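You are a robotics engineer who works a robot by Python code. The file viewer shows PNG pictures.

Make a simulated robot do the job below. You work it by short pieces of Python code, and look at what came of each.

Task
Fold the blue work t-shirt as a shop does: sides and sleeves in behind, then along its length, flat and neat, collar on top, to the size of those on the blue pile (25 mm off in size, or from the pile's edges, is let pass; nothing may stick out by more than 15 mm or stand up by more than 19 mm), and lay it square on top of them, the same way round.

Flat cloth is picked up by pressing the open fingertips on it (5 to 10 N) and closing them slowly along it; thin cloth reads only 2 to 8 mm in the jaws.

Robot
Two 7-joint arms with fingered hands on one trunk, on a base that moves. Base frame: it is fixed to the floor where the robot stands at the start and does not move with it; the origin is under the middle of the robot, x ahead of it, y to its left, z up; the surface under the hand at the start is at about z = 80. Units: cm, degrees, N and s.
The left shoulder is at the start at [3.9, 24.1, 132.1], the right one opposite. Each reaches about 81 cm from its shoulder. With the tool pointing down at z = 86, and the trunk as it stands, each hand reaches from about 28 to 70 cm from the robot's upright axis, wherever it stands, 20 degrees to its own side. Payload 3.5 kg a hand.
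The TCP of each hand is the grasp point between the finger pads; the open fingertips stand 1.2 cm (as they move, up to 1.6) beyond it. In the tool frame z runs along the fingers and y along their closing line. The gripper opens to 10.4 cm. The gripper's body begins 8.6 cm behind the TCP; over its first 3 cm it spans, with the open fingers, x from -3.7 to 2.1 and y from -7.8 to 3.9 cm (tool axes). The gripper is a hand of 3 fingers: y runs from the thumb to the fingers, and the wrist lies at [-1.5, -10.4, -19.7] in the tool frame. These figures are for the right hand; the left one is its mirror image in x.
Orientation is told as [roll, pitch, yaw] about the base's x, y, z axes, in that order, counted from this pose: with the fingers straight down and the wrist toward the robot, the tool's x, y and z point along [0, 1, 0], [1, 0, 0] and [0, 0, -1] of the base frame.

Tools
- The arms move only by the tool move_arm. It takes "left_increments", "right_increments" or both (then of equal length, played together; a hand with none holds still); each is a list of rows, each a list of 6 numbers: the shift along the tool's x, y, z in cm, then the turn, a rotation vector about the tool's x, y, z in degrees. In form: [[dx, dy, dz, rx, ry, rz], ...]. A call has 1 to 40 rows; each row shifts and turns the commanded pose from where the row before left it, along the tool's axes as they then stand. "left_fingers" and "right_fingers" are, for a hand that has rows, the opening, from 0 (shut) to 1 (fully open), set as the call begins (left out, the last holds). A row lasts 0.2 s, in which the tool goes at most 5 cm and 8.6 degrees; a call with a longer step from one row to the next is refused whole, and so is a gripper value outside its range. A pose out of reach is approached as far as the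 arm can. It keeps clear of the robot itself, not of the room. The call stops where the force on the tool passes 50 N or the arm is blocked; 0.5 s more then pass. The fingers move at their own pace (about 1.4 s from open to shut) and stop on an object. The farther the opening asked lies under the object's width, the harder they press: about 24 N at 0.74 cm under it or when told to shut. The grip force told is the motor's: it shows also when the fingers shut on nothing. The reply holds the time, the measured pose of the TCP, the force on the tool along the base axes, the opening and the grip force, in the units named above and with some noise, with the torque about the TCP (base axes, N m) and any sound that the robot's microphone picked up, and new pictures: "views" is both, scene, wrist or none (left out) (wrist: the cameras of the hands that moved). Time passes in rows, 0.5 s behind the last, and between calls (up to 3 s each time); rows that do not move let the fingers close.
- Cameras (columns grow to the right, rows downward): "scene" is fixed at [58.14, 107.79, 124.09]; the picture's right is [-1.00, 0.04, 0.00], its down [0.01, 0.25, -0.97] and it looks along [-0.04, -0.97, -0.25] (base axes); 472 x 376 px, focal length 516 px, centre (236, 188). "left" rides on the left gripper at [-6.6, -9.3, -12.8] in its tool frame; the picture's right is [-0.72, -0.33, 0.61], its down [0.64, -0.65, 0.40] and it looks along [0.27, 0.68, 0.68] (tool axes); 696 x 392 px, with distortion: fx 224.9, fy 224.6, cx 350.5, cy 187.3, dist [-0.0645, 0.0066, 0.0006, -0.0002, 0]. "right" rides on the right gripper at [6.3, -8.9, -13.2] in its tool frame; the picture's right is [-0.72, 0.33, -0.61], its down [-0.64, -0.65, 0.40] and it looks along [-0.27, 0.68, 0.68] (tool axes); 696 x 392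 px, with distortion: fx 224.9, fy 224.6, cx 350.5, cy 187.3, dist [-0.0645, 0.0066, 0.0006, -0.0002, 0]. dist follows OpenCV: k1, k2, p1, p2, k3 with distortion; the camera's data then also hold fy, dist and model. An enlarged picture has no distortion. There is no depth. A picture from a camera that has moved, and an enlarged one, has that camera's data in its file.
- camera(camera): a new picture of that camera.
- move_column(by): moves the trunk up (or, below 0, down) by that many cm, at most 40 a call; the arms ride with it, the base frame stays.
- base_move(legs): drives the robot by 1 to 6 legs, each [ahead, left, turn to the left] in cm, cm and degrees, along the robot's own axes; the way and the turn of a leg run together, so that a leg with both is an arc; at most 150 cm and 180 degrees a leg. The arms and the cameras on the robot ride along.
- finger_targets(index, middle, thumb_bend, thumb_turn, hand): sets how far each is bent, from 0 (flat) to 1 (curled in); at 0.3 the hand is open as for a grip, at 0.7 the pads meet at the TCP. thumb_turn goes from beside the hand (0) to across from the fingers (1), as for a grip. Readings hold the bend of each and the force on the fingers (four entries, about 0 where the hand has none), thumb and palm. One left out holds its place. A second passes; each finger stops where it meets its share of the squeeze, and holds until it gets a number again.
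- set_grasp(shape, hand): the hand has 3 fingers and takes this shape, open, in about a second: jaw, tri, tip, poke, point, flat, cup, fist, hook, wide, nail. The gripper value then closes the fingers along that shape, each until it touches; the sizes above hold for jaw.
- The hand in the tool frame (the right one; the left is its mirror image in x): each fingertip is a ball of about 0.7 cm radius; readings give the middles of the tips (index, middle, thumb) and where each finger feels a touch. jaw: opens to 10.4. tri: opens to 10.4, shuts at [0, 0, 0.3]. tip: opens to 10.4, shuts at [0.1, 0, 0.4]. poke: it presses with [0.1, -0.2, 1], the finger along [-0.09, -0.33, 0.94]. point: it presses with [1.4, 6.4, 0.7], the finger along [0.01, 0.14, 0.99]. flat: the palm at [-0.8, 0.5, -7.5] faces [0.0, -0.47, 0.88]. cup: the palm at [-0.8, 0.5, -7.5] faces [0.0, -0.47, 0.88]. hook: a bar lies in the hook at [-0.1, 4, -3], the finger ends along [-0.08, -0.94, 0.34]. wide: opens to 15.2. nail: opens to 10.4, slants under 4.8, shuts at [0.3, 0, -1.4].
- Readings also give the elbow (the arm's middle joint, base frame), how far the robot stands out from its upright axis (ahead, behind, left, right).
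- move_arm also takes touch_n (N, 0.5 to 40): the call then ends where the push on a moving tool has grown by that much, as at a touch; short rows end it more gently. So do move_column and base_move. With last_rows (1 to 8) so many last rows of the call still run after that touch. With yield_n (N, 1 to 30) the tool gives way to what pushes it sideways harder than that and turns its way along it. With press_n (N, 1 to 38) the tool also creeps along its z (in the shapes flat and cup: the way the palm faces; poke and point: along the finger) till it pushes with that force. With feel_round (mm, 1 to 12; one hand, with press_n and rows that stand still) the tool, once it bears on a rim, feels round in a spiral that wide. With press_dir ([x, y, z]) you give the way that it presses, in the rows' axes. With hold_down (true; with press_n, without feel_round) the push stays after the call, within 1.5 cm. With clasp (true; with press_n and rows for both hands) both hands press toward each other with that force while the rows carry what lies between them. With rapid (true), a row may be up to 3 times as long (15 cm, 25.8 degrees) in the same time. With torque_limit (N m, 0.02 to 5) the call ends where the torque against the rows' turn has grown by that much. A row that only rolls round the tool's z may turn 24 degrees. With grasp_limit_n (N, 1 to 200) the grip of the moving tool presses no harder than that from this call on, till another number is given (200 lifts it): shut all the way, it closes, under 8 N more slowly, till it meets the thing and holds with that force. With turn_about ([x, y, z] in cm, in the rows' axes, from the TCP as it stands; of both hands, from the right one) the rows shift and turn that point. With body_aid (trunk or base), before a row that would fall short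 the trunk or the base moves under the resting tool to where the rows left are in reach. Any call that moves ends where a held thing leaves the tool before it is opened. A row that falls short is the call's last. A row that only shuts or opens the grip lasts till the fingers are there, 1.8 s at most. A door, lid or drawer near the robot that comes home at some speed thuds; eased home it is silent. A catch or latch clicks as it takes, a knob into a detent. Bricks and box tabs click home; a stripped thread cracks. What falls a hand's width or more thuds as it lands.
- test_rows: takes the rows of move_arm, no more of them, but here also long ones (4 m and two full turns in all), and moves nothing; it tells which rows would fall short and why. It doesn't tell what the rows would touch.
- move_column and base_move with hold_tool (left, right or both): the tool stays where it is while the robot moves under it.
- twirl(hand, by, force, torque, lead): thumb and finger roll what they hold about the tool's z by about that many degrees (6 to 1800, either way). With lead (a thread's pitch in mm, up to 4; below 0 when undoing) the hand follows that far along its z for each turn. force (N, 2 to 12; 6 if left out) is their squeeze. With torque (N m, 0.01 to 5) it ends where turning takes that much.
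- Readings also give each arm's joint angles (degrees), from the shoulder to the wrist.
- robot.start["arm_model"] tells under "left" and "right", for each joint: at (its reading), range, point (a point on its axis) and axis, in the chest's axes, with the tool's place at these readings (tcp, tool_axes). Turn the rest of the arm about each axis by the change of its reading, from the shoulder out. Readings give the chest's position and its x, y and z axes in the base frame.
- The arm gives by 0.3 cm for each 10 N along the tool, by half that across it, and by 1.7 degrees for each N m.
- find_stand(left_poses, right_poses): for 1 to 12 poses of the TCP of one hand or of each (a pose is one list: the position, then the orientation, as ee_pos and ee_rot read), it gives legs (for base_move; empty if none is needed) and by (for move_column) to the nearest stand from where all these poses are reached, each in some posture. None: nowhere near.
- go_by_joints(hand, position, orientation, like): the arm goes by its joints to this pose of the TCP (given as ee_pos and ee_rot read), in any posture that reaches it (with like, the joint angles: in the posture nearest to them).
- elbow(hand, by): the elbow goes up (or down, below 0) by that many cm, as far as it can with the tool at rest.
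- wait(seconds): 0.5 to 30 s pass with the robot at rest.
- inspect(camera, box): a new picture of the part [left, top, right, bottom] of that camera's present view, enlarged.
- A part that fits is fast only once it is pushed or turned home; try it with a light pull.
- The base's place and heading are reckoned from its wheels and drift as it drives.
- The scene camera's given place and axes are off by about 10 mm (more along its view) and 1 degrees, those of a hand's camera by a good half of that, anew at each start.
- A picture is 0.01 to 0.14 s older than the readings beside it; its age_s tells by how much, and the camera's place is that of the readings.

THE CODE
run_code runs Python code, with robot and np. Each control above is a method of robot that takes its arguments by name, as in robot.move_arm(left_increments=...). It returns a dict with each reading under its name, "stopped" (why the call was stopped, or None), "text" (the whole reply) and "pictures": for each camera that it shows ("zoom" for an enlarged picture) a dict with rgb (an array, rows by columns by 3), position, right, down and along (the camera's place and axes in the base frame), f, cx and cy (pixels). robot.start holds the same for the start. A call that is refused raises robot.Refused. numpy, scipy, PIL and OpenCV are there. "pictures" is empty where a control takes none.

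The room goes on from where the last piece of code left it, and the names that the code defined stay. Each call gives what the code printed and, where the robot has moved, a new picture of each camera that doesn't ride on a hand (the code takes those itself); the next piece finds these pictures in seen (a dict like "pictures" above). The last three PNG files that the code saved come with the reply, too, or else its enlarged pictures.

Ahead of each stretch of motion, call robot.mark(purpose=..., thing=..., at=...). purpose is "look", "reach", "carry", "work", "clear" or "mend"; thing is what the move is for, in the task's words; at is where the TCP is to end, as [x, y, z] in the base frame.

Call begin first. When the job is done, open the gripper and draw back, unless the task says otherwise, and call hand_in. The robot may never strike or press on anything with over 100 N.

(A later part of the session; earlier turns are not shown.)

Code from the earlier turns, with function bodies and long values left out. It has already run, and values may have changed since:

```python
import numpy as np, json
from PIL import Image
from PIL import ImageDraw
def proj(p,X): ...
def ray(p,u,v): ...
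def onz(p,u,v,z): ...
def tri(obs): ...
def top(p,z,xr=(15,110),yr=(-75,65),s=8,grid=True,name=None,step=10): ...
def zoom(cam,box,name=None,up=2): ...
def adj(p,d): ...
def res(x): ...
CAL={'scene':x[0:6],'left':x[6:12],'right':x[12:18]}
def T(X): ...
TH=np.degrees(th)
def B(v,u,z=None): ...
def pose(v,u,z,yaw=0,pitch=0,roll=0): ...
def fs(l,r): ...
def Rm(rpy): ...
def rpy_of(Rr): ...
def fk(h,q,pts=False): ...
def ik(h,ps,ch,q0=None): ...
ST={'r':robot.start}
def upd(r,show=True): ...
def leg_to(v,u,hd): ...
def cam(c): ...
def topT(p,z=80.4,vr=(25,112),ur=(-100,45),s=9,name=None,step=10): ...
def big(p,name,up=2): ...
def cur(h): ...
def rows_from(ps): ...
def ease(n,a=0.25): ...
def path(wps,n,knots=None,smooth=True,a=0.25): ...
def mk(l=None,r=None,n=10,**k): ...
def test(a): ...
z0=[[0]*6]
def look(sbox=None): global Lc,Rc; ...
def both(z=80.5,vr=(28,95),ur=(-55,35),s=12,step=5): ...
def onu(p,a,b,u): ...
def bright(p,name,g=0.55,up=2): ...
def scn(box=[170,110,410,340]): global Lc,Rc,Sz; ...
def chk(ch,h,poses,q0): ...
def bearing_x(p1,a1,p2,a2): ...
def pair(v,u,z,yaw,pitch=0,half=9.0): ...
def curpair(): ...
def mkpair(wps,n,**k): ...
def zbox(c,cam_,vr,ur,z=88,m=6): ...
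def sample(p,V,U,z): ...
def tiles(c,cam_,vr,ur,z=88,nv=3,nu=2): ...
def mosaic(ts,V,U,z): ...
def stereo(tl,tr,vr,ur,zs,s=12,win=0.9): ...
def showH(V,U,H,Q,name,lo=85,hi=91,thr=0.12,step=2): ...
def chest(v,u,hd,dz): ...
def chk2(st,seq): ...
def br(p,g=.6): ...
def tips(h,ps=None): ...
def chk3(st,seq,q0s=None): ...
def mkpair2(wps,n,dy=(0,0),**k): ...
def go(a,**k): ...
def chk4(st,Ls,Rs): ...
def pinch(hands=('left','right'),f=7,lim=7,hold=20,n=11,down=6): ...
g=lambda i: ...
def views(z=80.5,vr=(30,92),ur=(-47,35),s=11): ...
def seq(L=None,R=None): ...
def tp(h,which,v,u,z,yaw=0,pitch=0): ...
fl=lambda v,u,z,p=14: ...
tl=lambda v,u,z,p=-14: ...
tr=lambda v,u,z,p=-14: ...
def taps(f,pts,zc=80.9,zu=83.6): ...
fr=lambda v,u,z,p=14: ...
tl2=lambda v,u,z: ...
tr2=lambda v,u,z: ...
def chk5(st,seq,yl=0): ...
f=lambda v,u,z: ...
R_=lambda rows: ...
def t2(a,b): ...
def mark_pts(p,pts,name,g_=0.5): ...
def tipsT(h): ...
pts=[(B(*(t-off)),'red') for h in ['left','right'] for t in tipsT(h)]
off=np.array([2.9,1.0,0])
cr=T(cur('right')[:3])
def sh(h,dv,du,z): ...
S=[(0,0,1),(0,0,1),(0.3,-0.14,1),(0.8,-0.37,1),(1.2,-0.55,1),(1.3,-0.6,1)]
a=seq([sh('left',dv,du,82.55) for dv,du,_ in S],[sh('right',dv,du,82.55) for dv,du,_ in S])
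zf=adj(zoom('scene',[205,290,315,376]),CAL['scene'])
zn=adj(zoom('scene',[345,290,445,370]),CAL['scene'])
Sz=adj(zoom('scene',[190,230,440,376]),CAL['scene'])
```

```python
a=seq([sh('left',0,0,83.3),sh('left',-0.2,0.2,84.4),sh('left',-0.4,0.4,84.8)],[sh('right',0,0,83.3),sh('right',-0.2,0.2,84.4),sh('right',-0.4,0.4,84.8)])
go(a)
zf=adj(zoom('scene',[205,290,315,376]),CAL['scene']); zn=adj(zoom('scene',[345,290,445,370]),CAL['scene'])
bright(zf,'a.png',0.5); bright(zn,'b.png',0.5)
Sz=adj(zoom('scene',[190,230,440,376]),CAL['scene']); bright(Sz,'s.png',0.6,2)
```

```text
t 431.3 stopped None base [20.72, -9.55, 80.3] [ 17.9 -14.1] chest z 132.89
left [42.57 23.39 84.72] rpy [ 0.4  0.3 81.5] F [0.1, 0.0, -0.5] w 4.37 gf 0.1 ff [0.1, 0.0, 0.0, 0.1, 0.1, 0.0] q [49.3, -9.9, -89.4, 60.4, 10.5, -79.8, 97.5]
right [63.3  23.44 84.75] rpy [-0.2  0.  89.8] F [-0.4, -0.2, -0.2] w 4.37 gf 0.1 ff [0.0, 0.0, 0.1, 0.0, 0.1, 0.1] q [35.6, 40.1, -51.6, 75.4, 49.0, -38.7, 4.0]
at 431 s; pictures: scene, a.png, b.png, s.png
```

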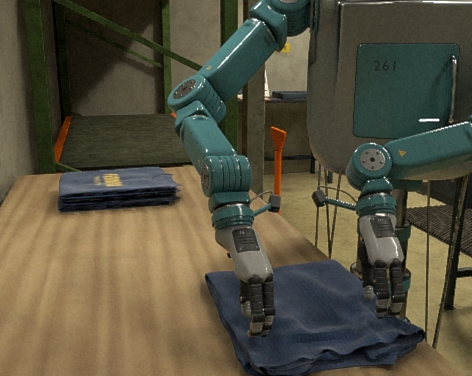

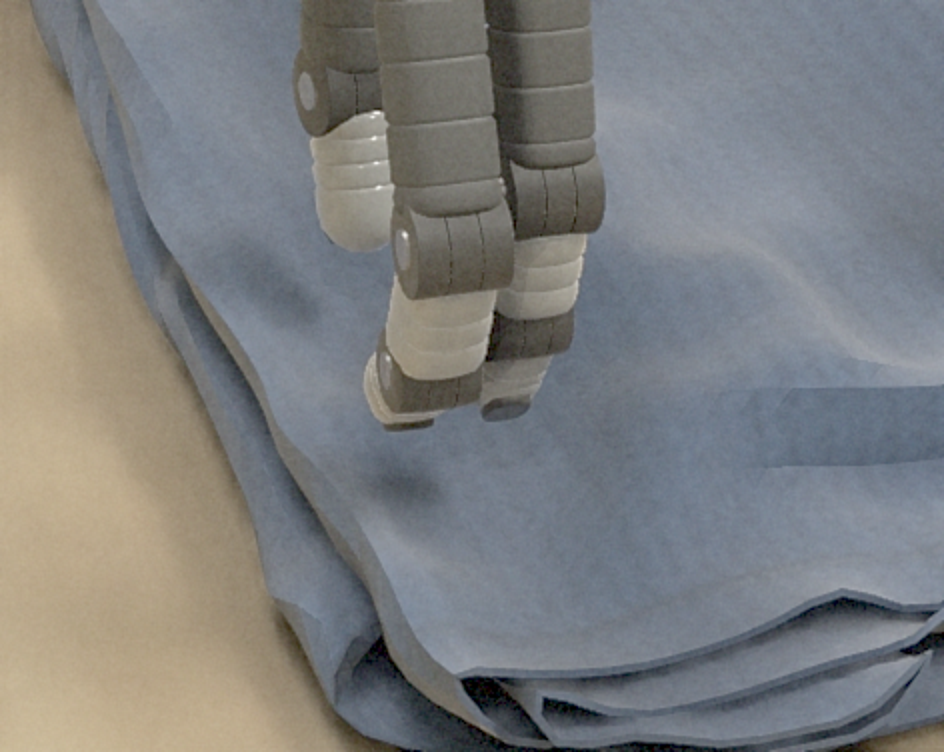

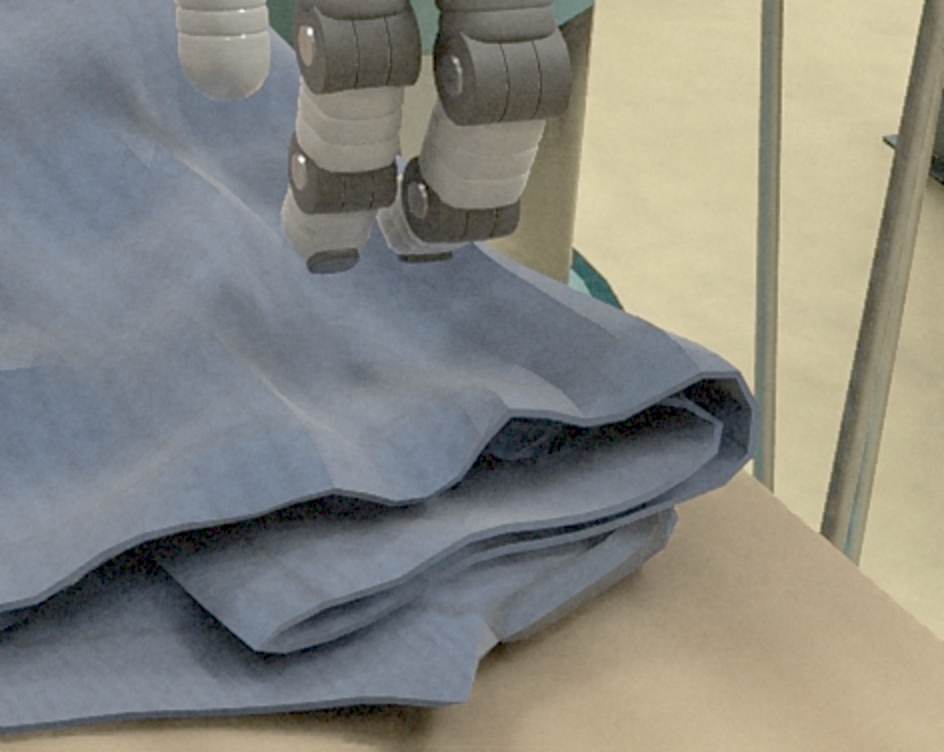

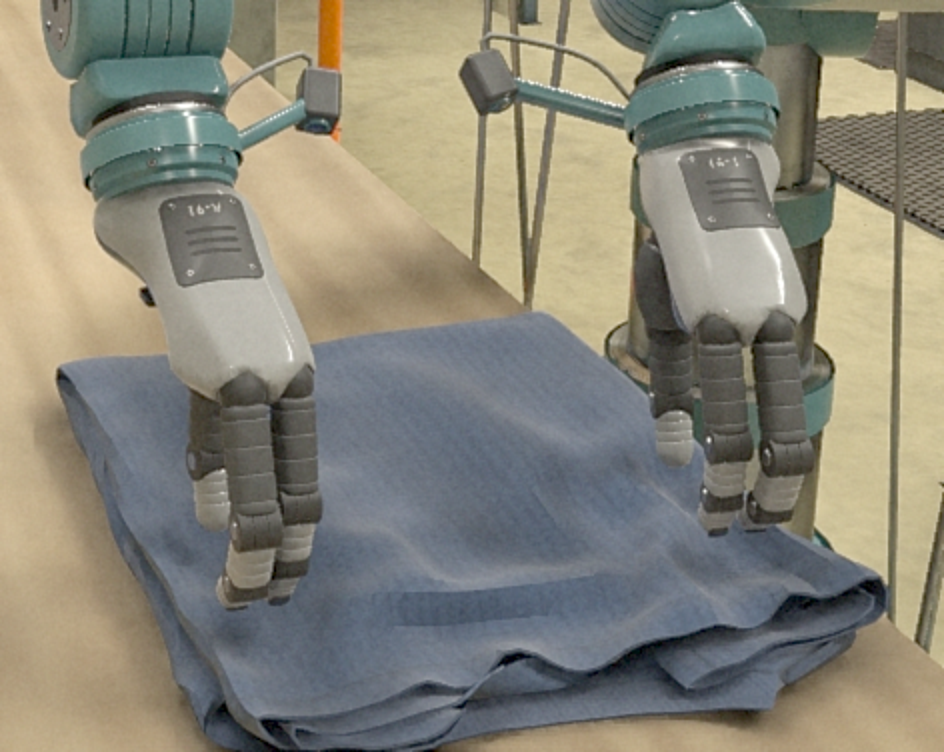

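```python
robot.mark(purpose='carry',thing='the folded blue t-shirt, slid to the table end',at=B(63.0,39.6,82.1).tolist())
r=upd(robot.move_arm(**R_([[0,0,1.0,0,0,0]]*2+[[0,0,0.3,0,0,0]]*4),touch_n=3),False)
r=upd(robot.move_arm(**R_(z0*3),press_n=4.5),True)
v0,u0=T([*r['robot x, y, heading'][:2]]); hd0=r['robot x, y, heading'][2]-TH
r=upd(robot.base_move(legs=[leg_to(v0,u0+16.2,hd0)]))
Lc=cam('left');Rc=cam('right'); bright(Lc,'l.png',0.6); bright(Rc,'r.png',0.6)
print(tips('left'),tips('right'))
```

```text
t 434.6 stopped None base [20.72, -9.55, 80.3] [ 17.9 -14.1] chest z 132.9
left [42.53 23.31 82.14] rpy [ 0.4  0.3 81.5] F [0.1, -0.2, 3.5] w 4.29 gf 0.1 ff [0.0, 0.1, 0.1, 0.0, 0.0, 0.0] q [47.1, -12.1, -89.9, 53.2, 8.7, -74.7, 98.0]
right [63.29 23.46 82.09] rpy [-0.2  0.  89.8] F [1.0, 0.6, 4.5] w 4.22 gf 0.0 ff [0.1, 0.0, 0.1, 0.0, 0.1, 0.1] q [35.2, 37.2, -52.4, 69.1, 50.3, -34.7, 0.4]
t 436.7 stopped None base [16.94, 6.21, 80.2] [17.9  2.1] chest z 132.9
left [42.51 39.41 82.13] rpy [ 0.4  0.2 81.4] F [0.0, 0.0, 3.2] w 4.44 gf 0.0 ff [0.0, 0.0, 0.0, 0.0, 0.0, 0.0] q [47.1, -12.1, -89.9, 53.2, 8.6, -74.7, 98.0]
right [63.27 39.47 82.06] rpy [-0.2  0.  89.7] F [0.4, 1.1, 3.8] w 4.14 gf 0.0 ff [0.0, 0.0, 0.0, 0.0, 0.0, 0.0] q [35.2, 37.1, -52.4, 69.0, 50.3, -34.7, 0.3]
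[[43.5 42.1 81.8]
 [41.9 42.5 81.8]
 [42.1 36.5 81.8]] [[62.7 42.4 81.5]
 [64.4 42.3 81.6]
 [63.2 36.5 81.8]]
at 437 s; pictures: scene, l.png, r.png
```

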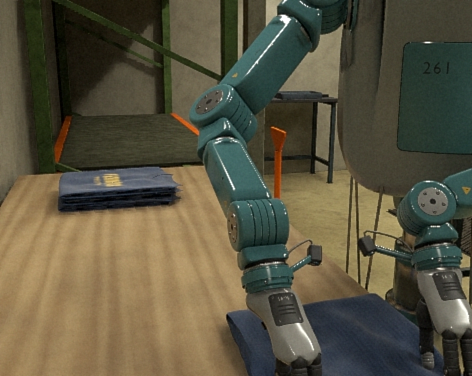

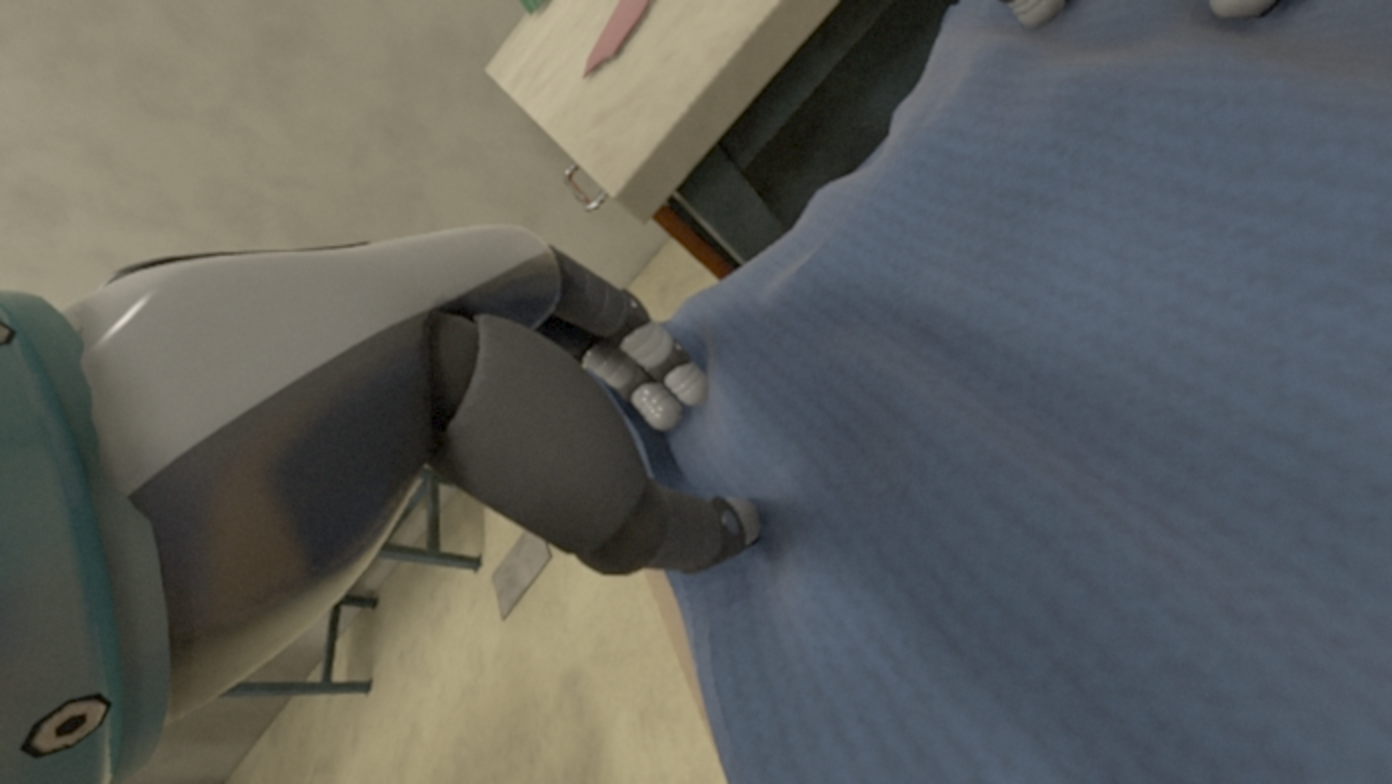

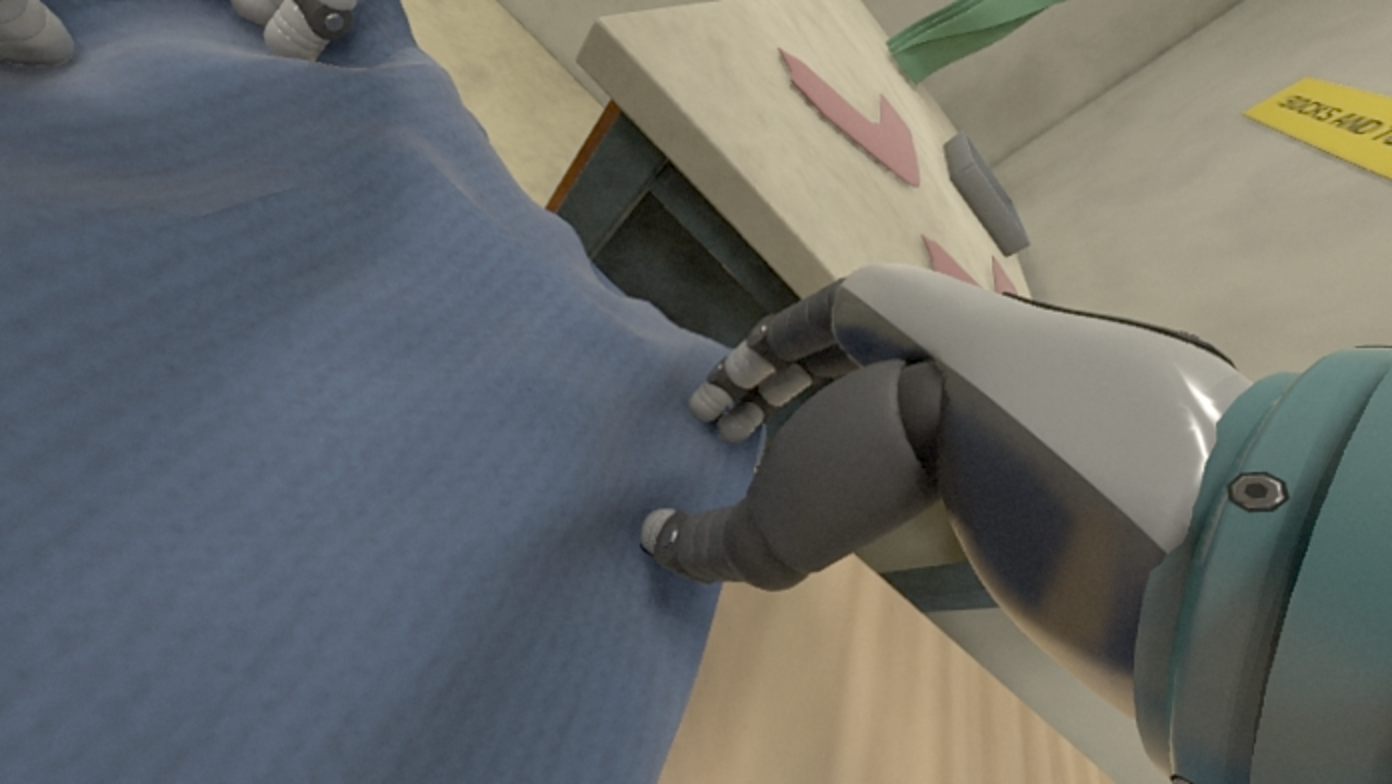

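```python
print('bench corner',t2((487,70),(598,18)),t2((620,195),(598,18)))
for px in [(870,565),(960,640),(1100,765)]:
    print('table end R',T(onz(Rc,px[0]/2,px[1]/2,80.1)).round(1))
print(robot.start['arm_model']['left']['joints'] if 'joints' in robot.start['arm_model']['left'] else robot.start['arm_model']['left'])
for st in [(18,12,66,0.7),(18,15,66,0.7),(18,15,55,0.7),(18,17,50,0.7),(18,17,60,0.7)]:
    print(st)
    chk5(st,[(53,48,86,90,30,10.7),(53,47,79.6,90,45,10.7),(53,41.7,79.6,90,45,10.7),(53,44,82,90,45,10.7),(53,44,92,90,10,10.7),(53,46,104,90,-20,10.7)],-5)
```

```text
bench corner (array([49.8, 44.3, 91.4]), [[57.9, 2.2], [-8.0, -73.8]]) (array([47.7, 55.5, 84.2]), [[0.0, -0.0], [0.0, 0.0]])
table end R [77.5 43.  80.1]
table end R [87.4 43.1 80.1]
table end R [110.6  42.6  80.1]
{'at': [12.64, 7.73, -17.77, 141.62, -1.65, -113.24, 18.61], 'range': [[-66.0, 170.0], [-23.0, 147.0], [-147.0, 147.0], [2.0, 144.0], [-164.0, 164.0], [-115.0, 115.0], [-172.0, 172.0]], 'point': [[2.0, 17.35, 0.0], [2.0, 24.05, 0.0], [3.96, 25.27, -8.75], [11.24, 27.24, -28.68], [17.41, 24.19, -22.34], [25.22, 18.64, -6.01], [28.76, 18.63, -10.22]], 'axis': [[0.0, -1.0, 0.0], [0.9758, 0.0, 0.2189], [-0.2169, -0.1345, 0.9669], [-0.2698, -0.9436, -0.1918], [-0.4124, 0.2932, -0.8625], [-0.2446, -0.9477, -0.2052], [-0.6436, 0.0004, 0.7653]], 'slides': [False, False, False, False, False, False, False], 'tcp': [36.7, 17.12, -25.15], 'tool_axes': [[0.0004, 1.0, -0.0002], [0.9986, -0.0004, 0.0535], [0.0535, -0.0002, -0.9986]]}
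(18, 12, 66, 0.7)
   (18, 12, 66, 0.7) left [(0.0, 50, -84), (2.3, 11, -62), (0.5, 19, -64), (0.2, 17, -66), (0.0, 79, -90), (0.0, 93, -113)]
   (18, 12, 66, 0.7) right [(0.0, 50, -60), (3.0, 11, -63), (0.0, 3, -64), (0.2, 11, -67), (0.0, 93, -51), (0.0, 114, -29)]
(18, 15, 66, 0.7)
   (18, 15, 66, 0.7) left [(0.0, 56, -87), (1.2, 15, -63), (0.0, 27, -65), (0.0, 33, -68), (0.0, 81, -93), (0.0, 93, -113)]
   (18, 15, 66, 0.7) right [(0.0, 62, -58), (1.2, 11, -63), (1.8, 3, -64), (1.5, 3, -67), (13.5, 3, -63), (19.7, 3, -72)]
(18, 15, 55, 0.7)
   (18, 15, 55, 0.7) left [(0.0, 72, -93), (0.0, 42, -78), (0.0, 54, -82), (0.0, 57, -86), (0.0, 91, -109), (0.0, 101, -113)]
   (18, 15, 55, 0.7) right [(0.0, 38, -63), (4.4, 11, -63), (1.2, 11, -65), (1.6, 11, -67), (10.3, 3, -59), (16.7, 3, -66)]
(18, 17, 50, 0.7)
   (18, 17, 50, 0.7) left [(0.0, 81, -96), (0.0, 56, -83), (0.0, 64, -85), (0.0, 67, -89), (0.0, 96, -113), (0.0, 104, -113)]
   (18, 17, 50, 0.7) right [(0.0, 35, -63), (4.6, 11, -63), (1.5, 11, -65), (1.9, 11, -67), (9.9, 3, -60), (16.1, 3, -66)]
(18, 17, 60, 0.7)
   (18, 17, 60, 0.7) left [(0.0, 68, -92), (0.0, 35, -76), (0.0, 48, -81), (0.0, 52, -85), (0.0, 88, -108), (0.0, 97, -113)]
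   (18, 17, 60, 0.7) right [(0.0, 59, -60), (1.7, 11, -63), (1.2, 3, -64), (0.9, 3, -67), (12.9, 3, -62), (19.0, 3, -72)]
at 437 s; pictures: none, as the robot has not moved
```

```python
print('corner bottom',t2((640,222),(577,62)))
print('sock tip',t2((585,76),(780,48)))
print('orange top',t2((660,208),(615,100)))
zl=adj(zoom('left',[220,0,440,150]),CAL['left']); bright(zl,'l.png',0.55,2)
zr=adj(zoom('right',[250,0,520,190]),CAL['right']); bright(zr,'r.png',0.55,2)
print(T(Lc['position']),T(Rc['position']))
for z in [84.2]:
    for px in [(487,70),(620,195),(780,0)]: print('L top',T(onz(Lc,px[0]/2,px[1]/2,z)).round(1))
    for px in [(598,18),(700,125),(830,275),(745,0)]: print('R top',T(onz(Rc,px[0]/2,px[1]/2,z)).round(1))
```

```text
corner bottom (array([47.3, 56.8, 81.3]), [[1.9, 1.3], [1.3, -2.3]])
sock tip (array([54. , 79.5, 84.7]), [[-0.0, -0.0], [0.0, 0.0]])
orange top (array([49. , 61.4, 78.7]), [[0.9, 0.6], [0.7, -1.0]])
[47.51331452 29.33653474 94.73385567] [57.16339686 30.10363826 95.09280304]
L top [ 49.8 181.9  84.2]
L top [47.7 55.6 84.2]
L top [61.7 56.  84.2]
R top [47.6 55.6 84.2]
R top [55.  55.6 84.2]
R top [66.3 54.9 84.2]
R top [48.3 83.8 84.2]
at 437 s; pictures: l.png, r.png
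```

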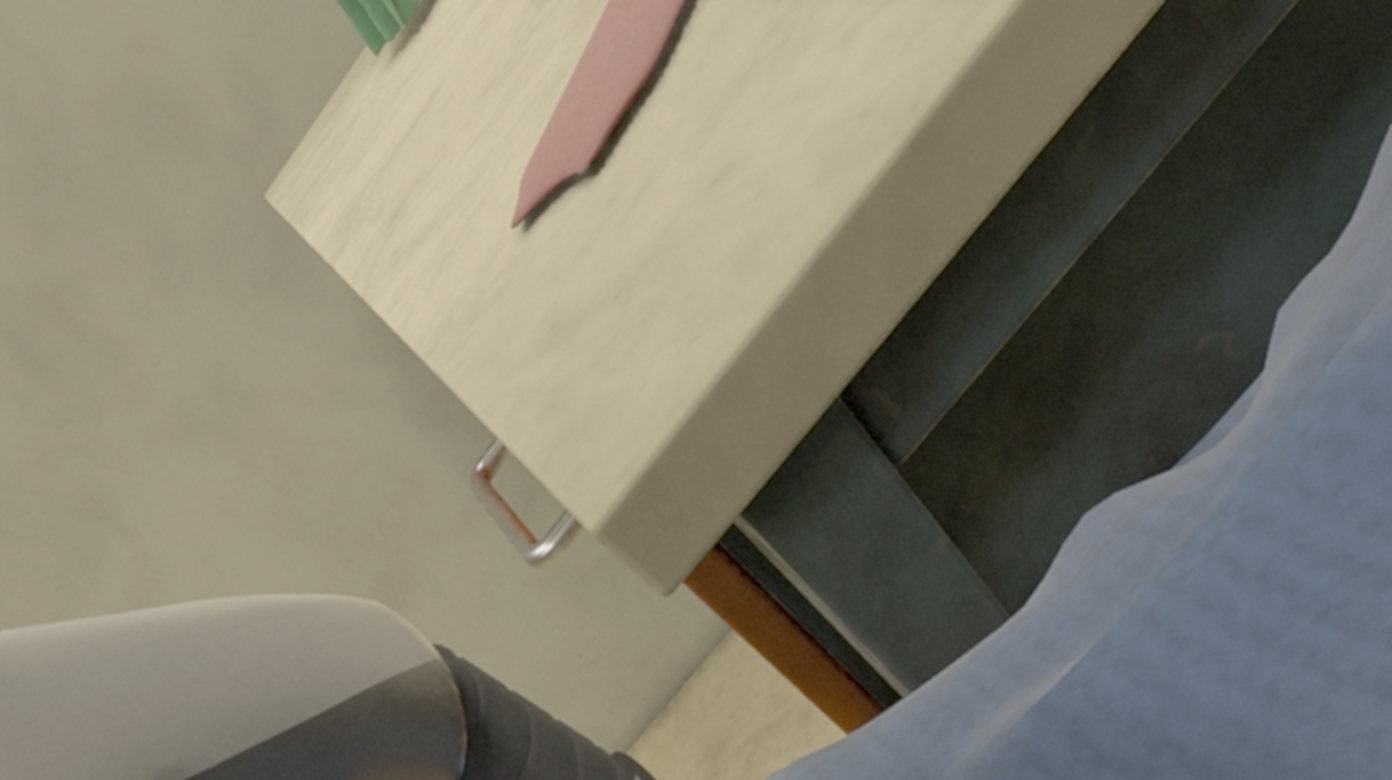

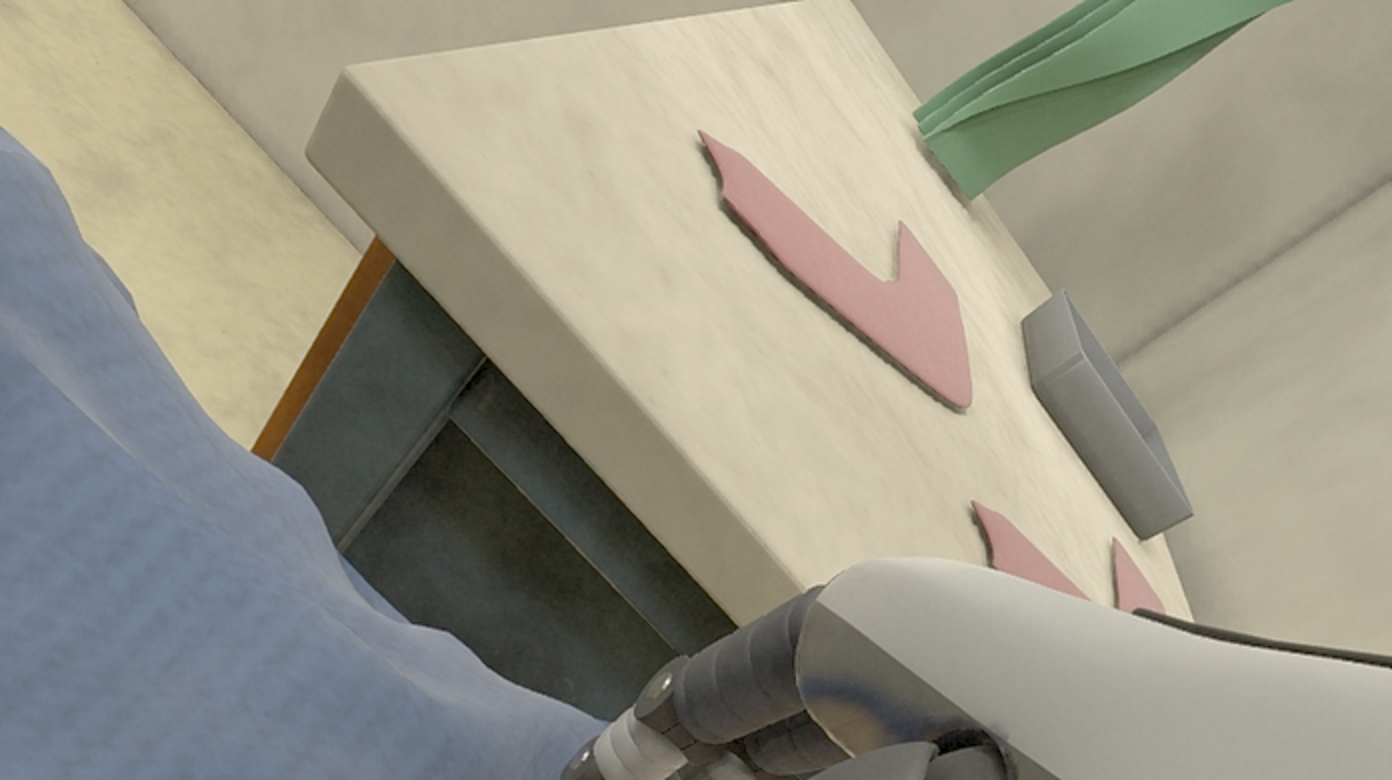

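```python
def chk6(steps,yl=0,half=10.8):
    for i,h in enumerate(['left','right']):
        q=np.array(ST['r'][h+'_joint angles'],float); out=[]
        for st,w in steps:
            ch=chest(*st); p=pair(*w,half)[i]
            if i==0: p[5]+=yl
            q,e=ik(h,p,ch,q); out.append((round(float(e),1),int(q[1]),int(q[3]),int(q[5])))
        print('   ',h,out)
for (v,u,hd,dz) in [(18,12,66,-4),(18,14,66,-4),(18,14,66,-7),(18,12,70,-5),(18,10,70,-7)]:
    print((v,u,hd,dz))
    s=(v,u,hd,dz); s2=(v,u,hd,dz+18)
    chk6([(s,(53,46,88,90,15)),(s,(53,45,82,90,38)),(s,(53,44.9,79.6,90,40)),(s,(53,41.5,79.6,90,40)),(s,(53,44.3,82.3,90,40)),(s,(53,44,90,90,15)),(s2,(53,44,108,90,15)),(s2,(51,46,120,75,-20))],-3)
```

```text
(18, 12, 66, -4)
    left [(0.0, -5, 78, -98), (0.0, -9, 54, -85), (0.0, -12, 45, -80), (0.0, -11, 53, -83), (0.0, -9, 54, -86), (0.0, -7, 82, -103), (0.0, -7, 78, -100), (0.0, 1, 105, -109)]
    right [(0.0, 46, 88, -66), (0.0, 27, 55, -78), (0.0, 23, 45, -76), (0.0, 31, 59, -77), (0.0, 27, 55, -80), (0.0, 50, 95, -68), (0.0, 47, 89, -68), (0.0, 60, 128, -56)]
(18, 14, 66, -4)
    left [(0.0, -6, 80, -100), (0.0, -9, 58, -87), (0.0, -11, 50, -82), (0.0, -11, 57, -84), (0.0, -9, 58, -87), (0.0, -8, 84, -105), (0.0, -8, 80, -102), (0.0, 0, 106, -112)]
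    right [(0.0, 49, 93, -65), (0.0, 32, 62, -79), (0.0, 28, 54, -77), (0.0, 35, 66, -78), (0.0, 32, 62, -81), (0.0, 53, 99, -67), (0.0, 51, 94, -67), (0.0, 66, 131, -53)]
(18, 14, 66, -7)
    left [(0.0, -6, 85, -105), (0.0, -7, 66, -93), (0.0, -9, 60, -88), (0.0, -9, 65, -91), (0.0, -8, 66, -94), (0.0, -8, 88, -111), (0.0, -8, 83, -107), (0.0, -1, 109, -113)]
    right [(0.0, 51, 98, -69), (0.0, 35, 70, -83), (0.0, 32, 63, -82), (0.0, 38, 74, -82), (0.0, 35, 70, -85), (0.0, 56, 104, -70), (0.0, 53, 98, -70), (0.0, 70, 134, -55)]
(18, 12, 70, -5)
    left [(0.0, -10, 75, -98), (0.0, -15, 49, -85), (0.0, -18, 39, -80), (0.0, -16, 49, -83), (0.0, -15, 49, -86), (0.0, -11, 80, -103), (0.0, -11, 75, -100), (0.0, -2, 103, -107)]
    right [(0.0, 53, 94, -65), (0.0, 35, 65, -80), (0.0, 32, 57, -78), (0.0, 39, 68, -78), (0.0, 36, 65, -82), (0.0, 57, 101, -66), (0.0, 54, 95, -67), (0.0, 72, 132, -53)]
(18, 10, 70, -7)
    left [(0.0, -9, 76, -99), (0.0, -14, 50, -87), (0.0, -16, 41, -82), (0.0, -14, 51, -86), (0.0, -14, 50, -88), (0.0, -10, 81, -105), (0.0, -11, 75, -101), (0.0, -1, 103, -106)]
    right [(0.0, 51, 93, -68), (0.0, 34, 63, -82), (0.0, 30, 55, -80), (0.0, 37, 68, -81), (0.0, 34, 63, -84), (0.0, 55, 100, -70), (0.0, 52, 93, -70), (0.0, 68, 131, -58)]
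at 437 s; pictures: none, as the robot has not moved
```

```python
robot.mark(purpose='reach',thing='the overhanging shoulders of the folded blue t-shirt',at=B(64,45,79.6).tolist())
L1,R1=pair(53.1,37.0,95,90,15,10.8); L1[5]-=4
a={'left_increments':rows_from(path([cur('left'),sh('left',0,0,85.5),L1],10)),'right_increments':rows_from(path([cur('right'),sh('right',0,0,85.5),R1],10))}
# fingers open only once they are off the cloth
a1={k:v[:4] for k,v in a.items()}; a2={k:v[4:] for k,v in a.items()}
print(np.array(a1['left_increments']).sum(0).round(1))
assert go(a1) is not None
assert go(a2,left_fingers=0.85,right_fingers=0.85) is not None
r=upd(robot.base_move(legs=[leg_to(18,12,66)]))
r=upd(robot.move_column(by=-4.7))
Lc=cam('left');Rc=cam('right'); bright(Lc,'l.png',0.6); bright(Rc,'r.png',0.6)
print(tips('left'),tips('right'))
```

```text
[ 0.  -0.2 -5.8  0.8 -0.  -0.2]
t 438.0 stopped None base [16.94, 6.22, 80.2] [17.9  2.1] chest z 132.89
left [42.49 39.32 87.88] rpy [ 0.3  1.  81.3] F [-0.2, -0.3, 0.1] w 4.4 gf 0.2 ff [0.1, 0.0, 0.0, 0.0, 0.2, 0.0] q [50.4, -7.8, -85.9, 67.9, 11.2, -85.6, 95.0]
right [63.35 39.39 87.83] rpy [-0.1  0.7 89.6] F [0.1, 0.5, -0.3] w 4.29 gf 0.2 ff [0.0, 0.0, 0.1, 0.0, 0.0, 0.0] q [36.7, 42.5, -50.1, 81.1, 48.9, -44.2, 6.4]
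t 439.7 stopped None base [16.94, 6.22, 80.2] [17.9  2.1] chest z 132.92
left [42.33 37.04 95.  ] rpy [ 0.3 15.  86. ] F [0.1, -0.2, 0.5] w 8.77 gf 0.1 ff [0.1, 0.0, 0.0, 0.0, 0.1, 0.0] q [63.6, -5.9, -85.7, 75.6, 38.3, -93.4, 99.3]
right [63.88 37.06 94.95] rpy [ 0.  14.9 89.9] F [-1.2, 0.8, -1.0] w 9.03 gf 0.0 ff [0.0, 0.1, 0.1, 0.1, 0.0, 0.1] q [47.4, 44.7, -51.1, 86.2, 56.6, -69.0, 7.4]
t 441.4 stopped None base [14.26, 15.03, 79.4] [17.4 11.3] chest z 132.92
left [42.84 46.34 95.01] rpy [ 0.3 14.9 85.3] F [0.5, -0.3, 0.8] w 8.77 gf 0.0 ff [0.0, 0.1, 0.0, 0.0, 0.0, 0.0] q [63.5, -5.9, -85.7, 75.6, 38.3, -93.4, 99.2]
right [64.42 46.08 94.96] rpy [-0.1 14.8 89.2] F [-1.3, 1.0, -0.2] w 9.03 gf 0.0 ff [0.0, 0.0, 0.0, 0.1, 0.0, 0.0] q [47.4, 44.8, -51.1, 86.2, 56.6, -69.0, 7.4]
t 442.6 stopped None base [14.25, 15.05, 79.4] [17.4 11.3] chest z 128.21
left [42.84 46.36 90.37] rpy [ 0.2 15.  85.3] F [0.2, -0.1, 0.5] w 8.77 gf 0.0 ff [0.0, 0.0, 0.0, 0.0, 0.1, 0.0] q [43.2, -12.2, -59.4, 77.9, 6.0, -103.8, 78.2]
right [64.41 46.13 90.28] rpy [-0.1 14.8 89.2] F [-1.2, 0.6, -0.6] w 9.03 gf 0.0 ff [0.1, 0.1, 0.0, 0.0, 0.0, 0.0] q [41.0, 41.3, -38.7, 88.9, 50.8, -75.0, 4.2]
[[43.8 51.1 88.7]
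 [42.1 51.3 88.7]
 [42.5 41.2 91.4]] [[63.8 51.1 88.5]
 [65.6 50.9 88.6]
 [64.4 41.  91.3]]
at 443 s; pictures: scene, l.png, r.png
```

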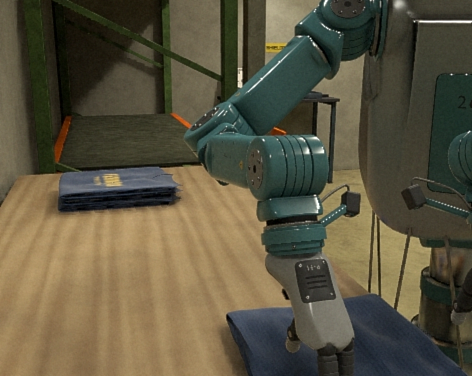

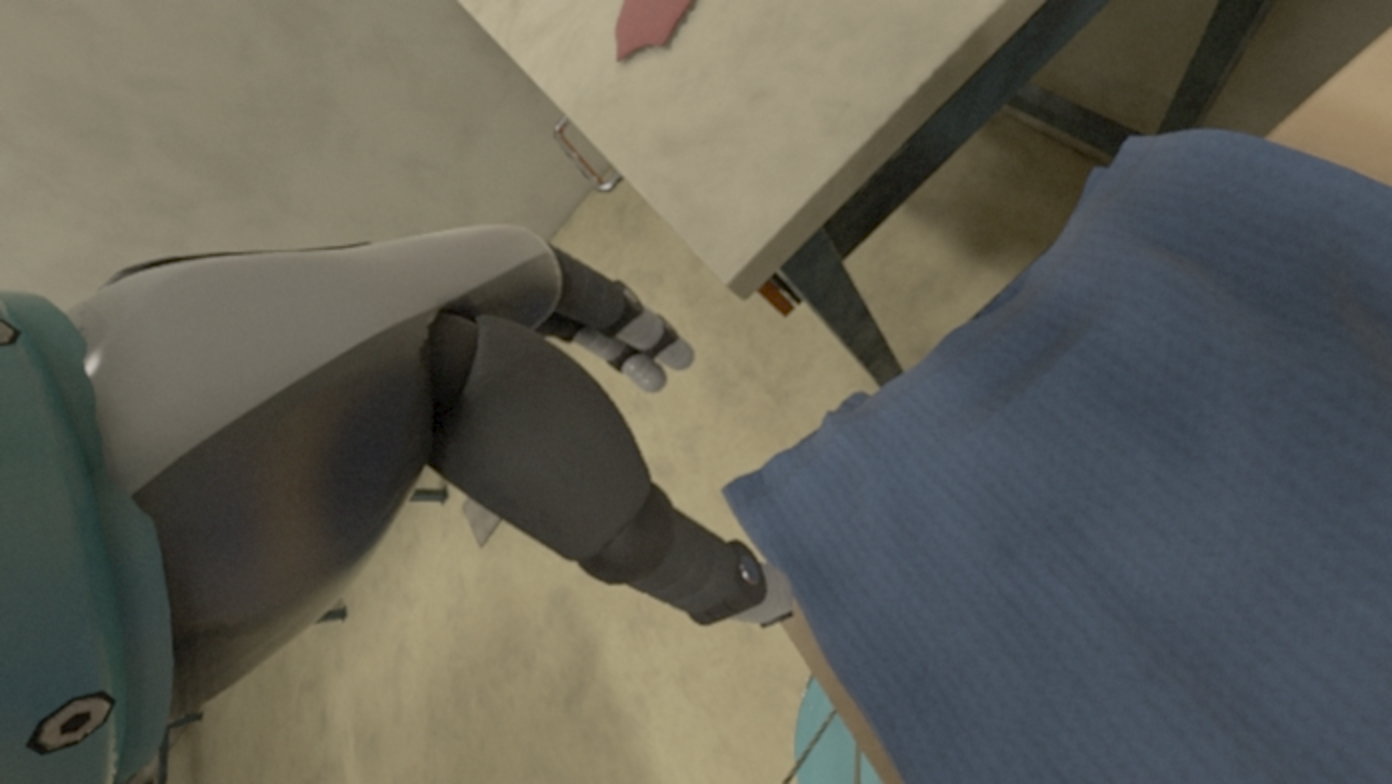

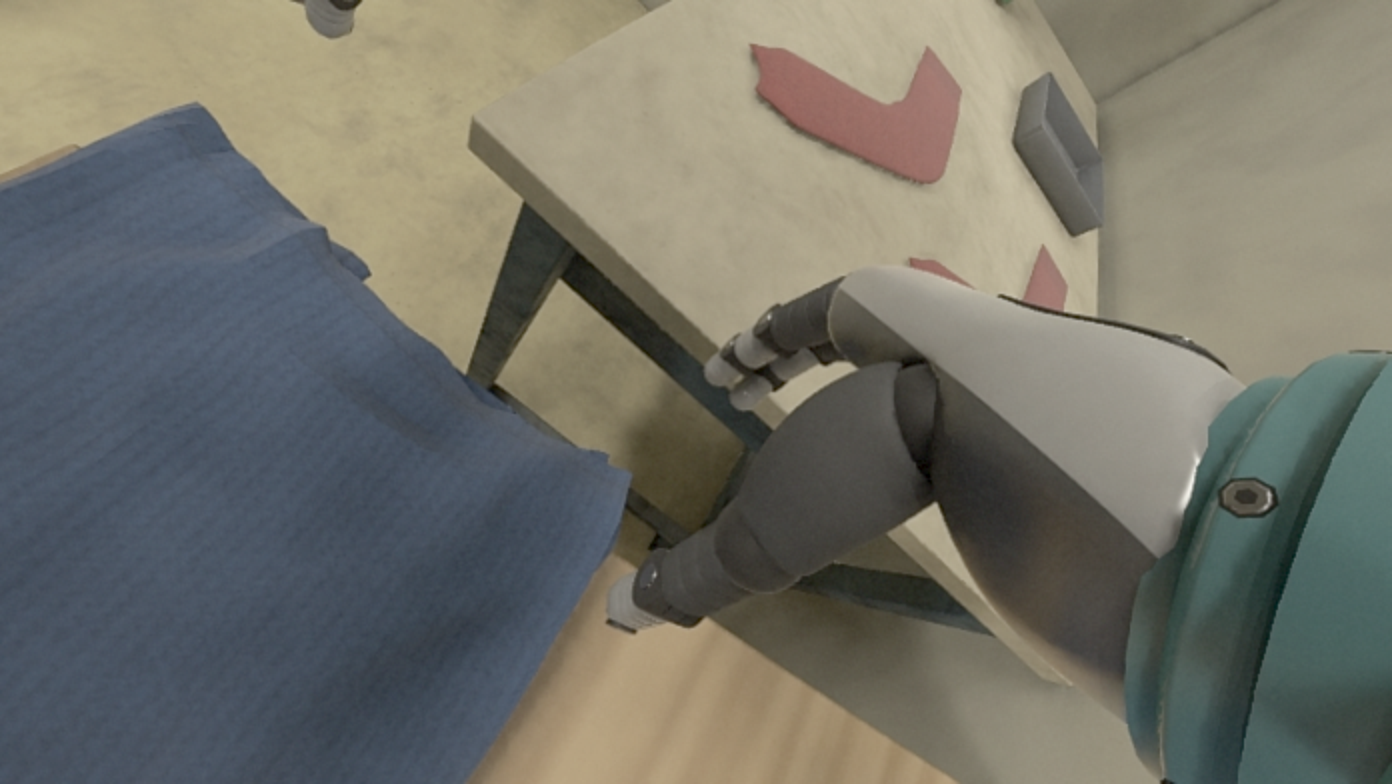

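```python
print('near hem',t2((723,489),(197,102)))
print('far hem',t2((1128,138),(631,473)))
print('far hem2',t2((1095,169),(607,453)))
print('near collar',t2((862,392),(371,273)))
print('bench',t2((727,286),(472,115)),t2((745,300),(468,146)))
for px in [(1270,135),(1330,78),(1385,28)]: print('end L',T(onz(Lc,px[0]/2,px[1]/2,80.1)).round(1))
for px in [(79,146),(612,553),(720,625),(850,712),(945,778)]: print('end R',T(onz(Rc,px[0]/2,px[1]/2,80.1)).round(1))
views(80.1,(30,75),(25,60),14)
zr=adj(zoom('right',[240,190,360,310]),CAL['right']); bright(zr,'r.png',0.5,2)
```

```text
near hem (array([39.1, 48. , 81.2]), [[0.1, 0.1], [0.1, -0.1]])
far hem (array([66.4, 47.2, 80. ]), [[0.5, 0.3], [0.2, -0.4]])
far hem2 (array([64.6, 47.4, 79.6]), [[0.2, 0.1], [0.1, -0.2]])
near collar (array([48.5, 47.7, 78.1]), [[-0.0, -0.1], [-0.1, 0.0]])
bench (array([47.4, 56. , 83.6]), [[0.2, 0.1], [0.1, -0.2]]) (array([47.5, 55.9, 81.2]), [[0.4, 0.3], [0.3, -0.5]])
end L [69.2 43.  80.1]
end L [72.4 43.  80.1]
end L [75.1 43.1 80.1]
end R [37.7 43.5 80.1]
end R [68.  42.9 80.1]
end R [76.5 42.9 80.1]
end R [89.8 42.6 80.1]
end R [103.   42.   80.1]
at 443 s; pictures: a.png, b.png, r.png
```

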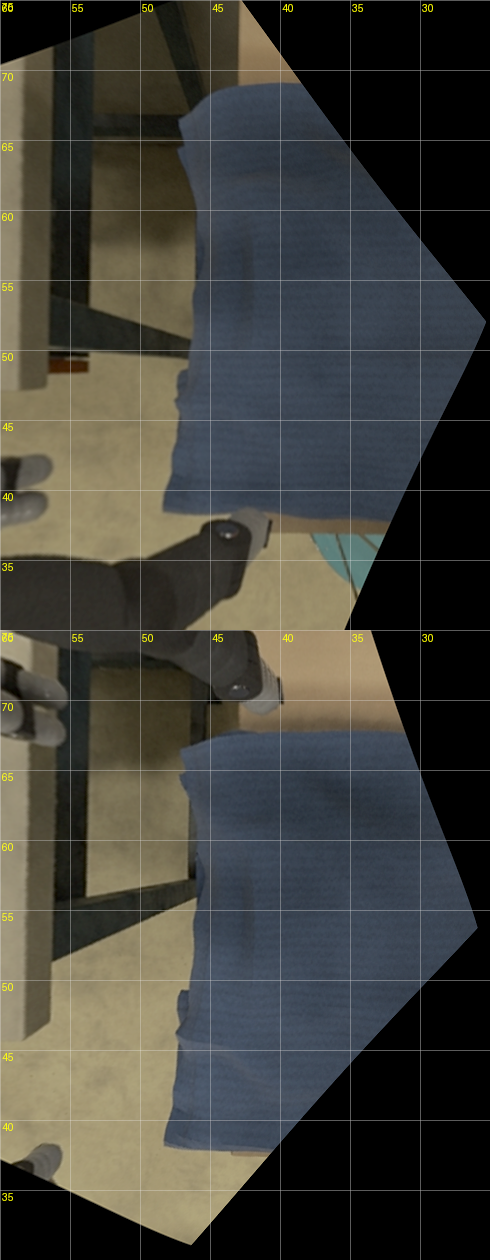

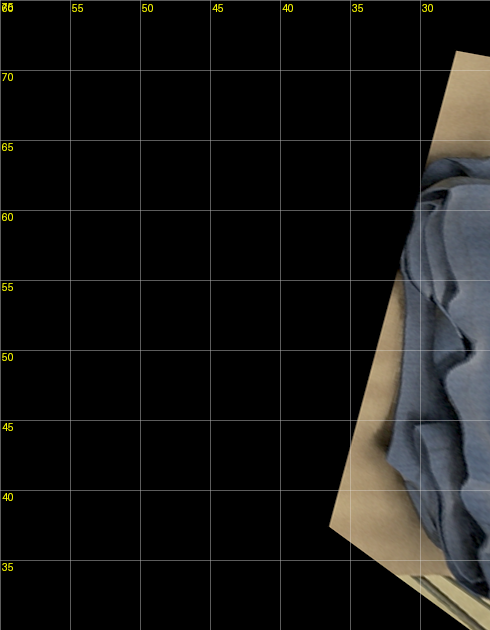

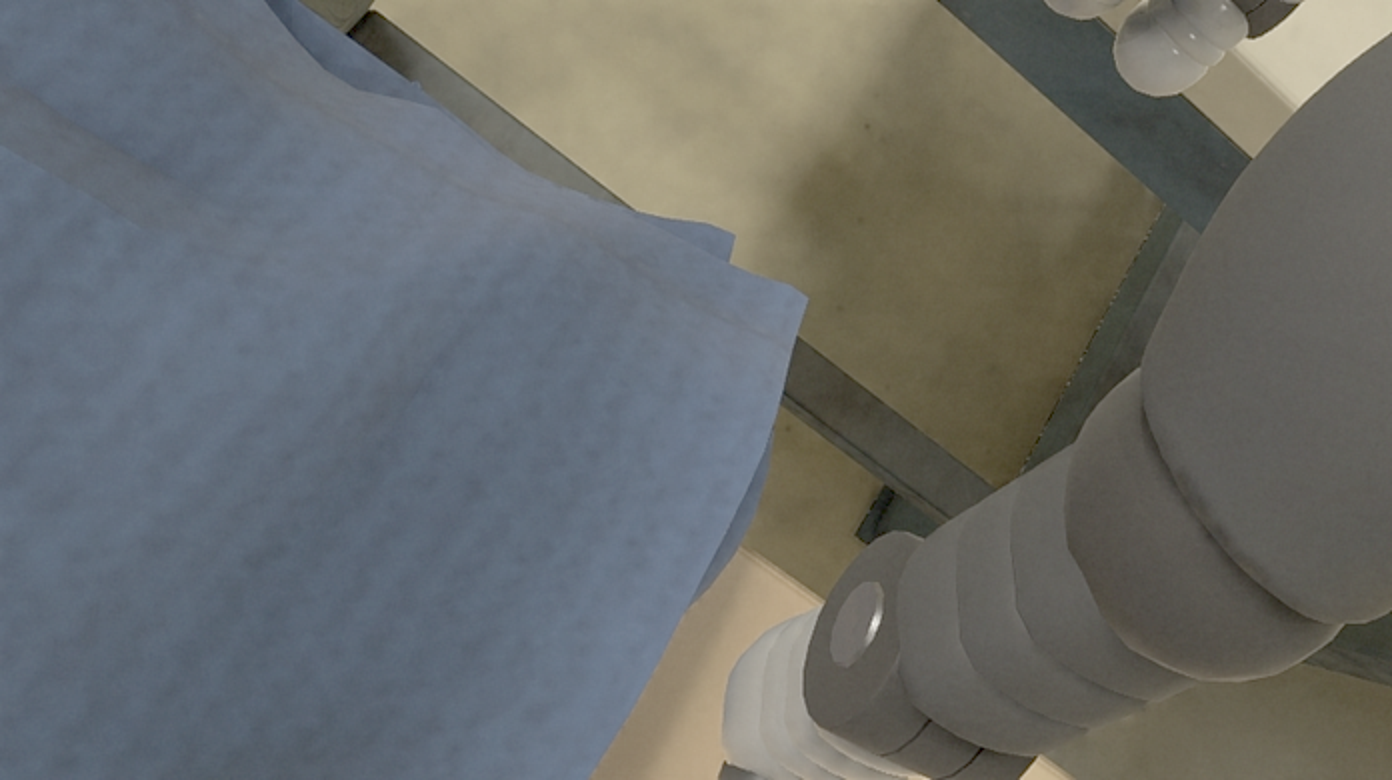

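```python
YW=89.0
def Fp(h,v,u,z,pitch,half=5.9,yaw=None):
    # pose that puts the mean of the two fingertips at (v,u,z) for a given half opening
    yaw=(YW-2 if h=='left' else YW) if yaw is None else yaw
    o=np.array([0.25 if h=='left' else -0.25,half,0.37])
    p=pose(v,u,z,yaw,pitch); p[:3]=(np.array(p[:3])-Rm(p[3:])@o).tolist(); return p
L=Fp('left',43.0,56.0,84.0,45); R=Fp('right',65.0,53.5,86.8,45)
print(T(L[:3]),T(R[:3]))
a=mk([L],[R],8)
r=go(a,left_fingers=1.0,right_fingers=1.0,touch_n=5) if False else None
test(a)
```

```text
[43.04500807 52.08197444 88.43355952] [64.68179392 49.59465816 91.23355952]
every row is in reach
left fingertips at the last pose, as now bent (base frame): [[29.7, 64.0, 84.5], [28.1, 63.7, 84.5], [30.5, 56.8, 91.8]]
right fingertips at the last pose, as now bent (base frame): [[50.0, 66.4, 87.3], [51.7, 66.7, 87.3], [52.2, 59.5, 94.7]]
at 443 s; pictures: scene
```

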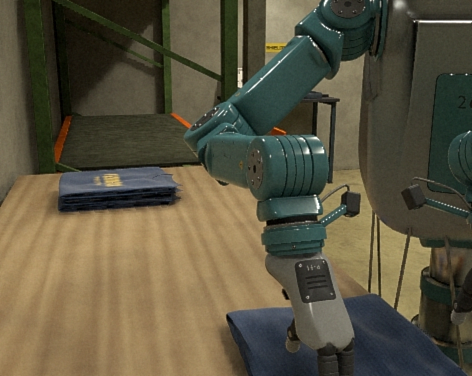

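```python
L=Fp('left',42.8,55.0,84.5,45); R=Fp('right',65.0,53.0,86.5,45)
r=go(mk([L],[R],8),left_fingers=1.0,right_fingers=1.0)
Lc=cam('left');Rc=cam('right'); bright(Lc,'l.png',0.55); bright(Rc,'r.png',0.55)
print(tips('left'),tips('right'),T(Lc['position']),T(Rc['position']))
```

```text
t 444.7 stopped None base [14.25, 15.05, 79.4] [17.4 11.3] chest z 128.24
left [42.8  51.17 88.84] rpy [ 0.2 44.9 87.1] F [0.4, -0.9, 1.4] w 10.29 gf 0.0 ff [0.0, 0.0, 0.0, 0.0, 0.1, 0.0] q [65.7, -14.4, -63.4, 32.5, 54.5, -86.6, 63.2]
right [64.66 49.14 90.92] rpy [ 0.4 45.  89.3] F [-3.2, 1.4, -1.3] w 10.14 gf 0.1 ff [0.1, 0.0, 0.0, 0.0, 0.0, 0.0] q [69.8, 13.0, -51.2, 28.4, 49.0, -91.0, -13.6]
[[43.6 55.  84.6]
 [41.8 55.1 84.4]
 [42.6 46.9 92.9]] [[64.1 53.  86.6]
 [65.8 53.  86.5]
 [64.6 44.8 95. ]] [ 49.28521784  53.17588724 104.28443624] [ 58.75475263  51.86905833 106.78843296]
at 445 s; pictures: scene, l.png, r.png
```

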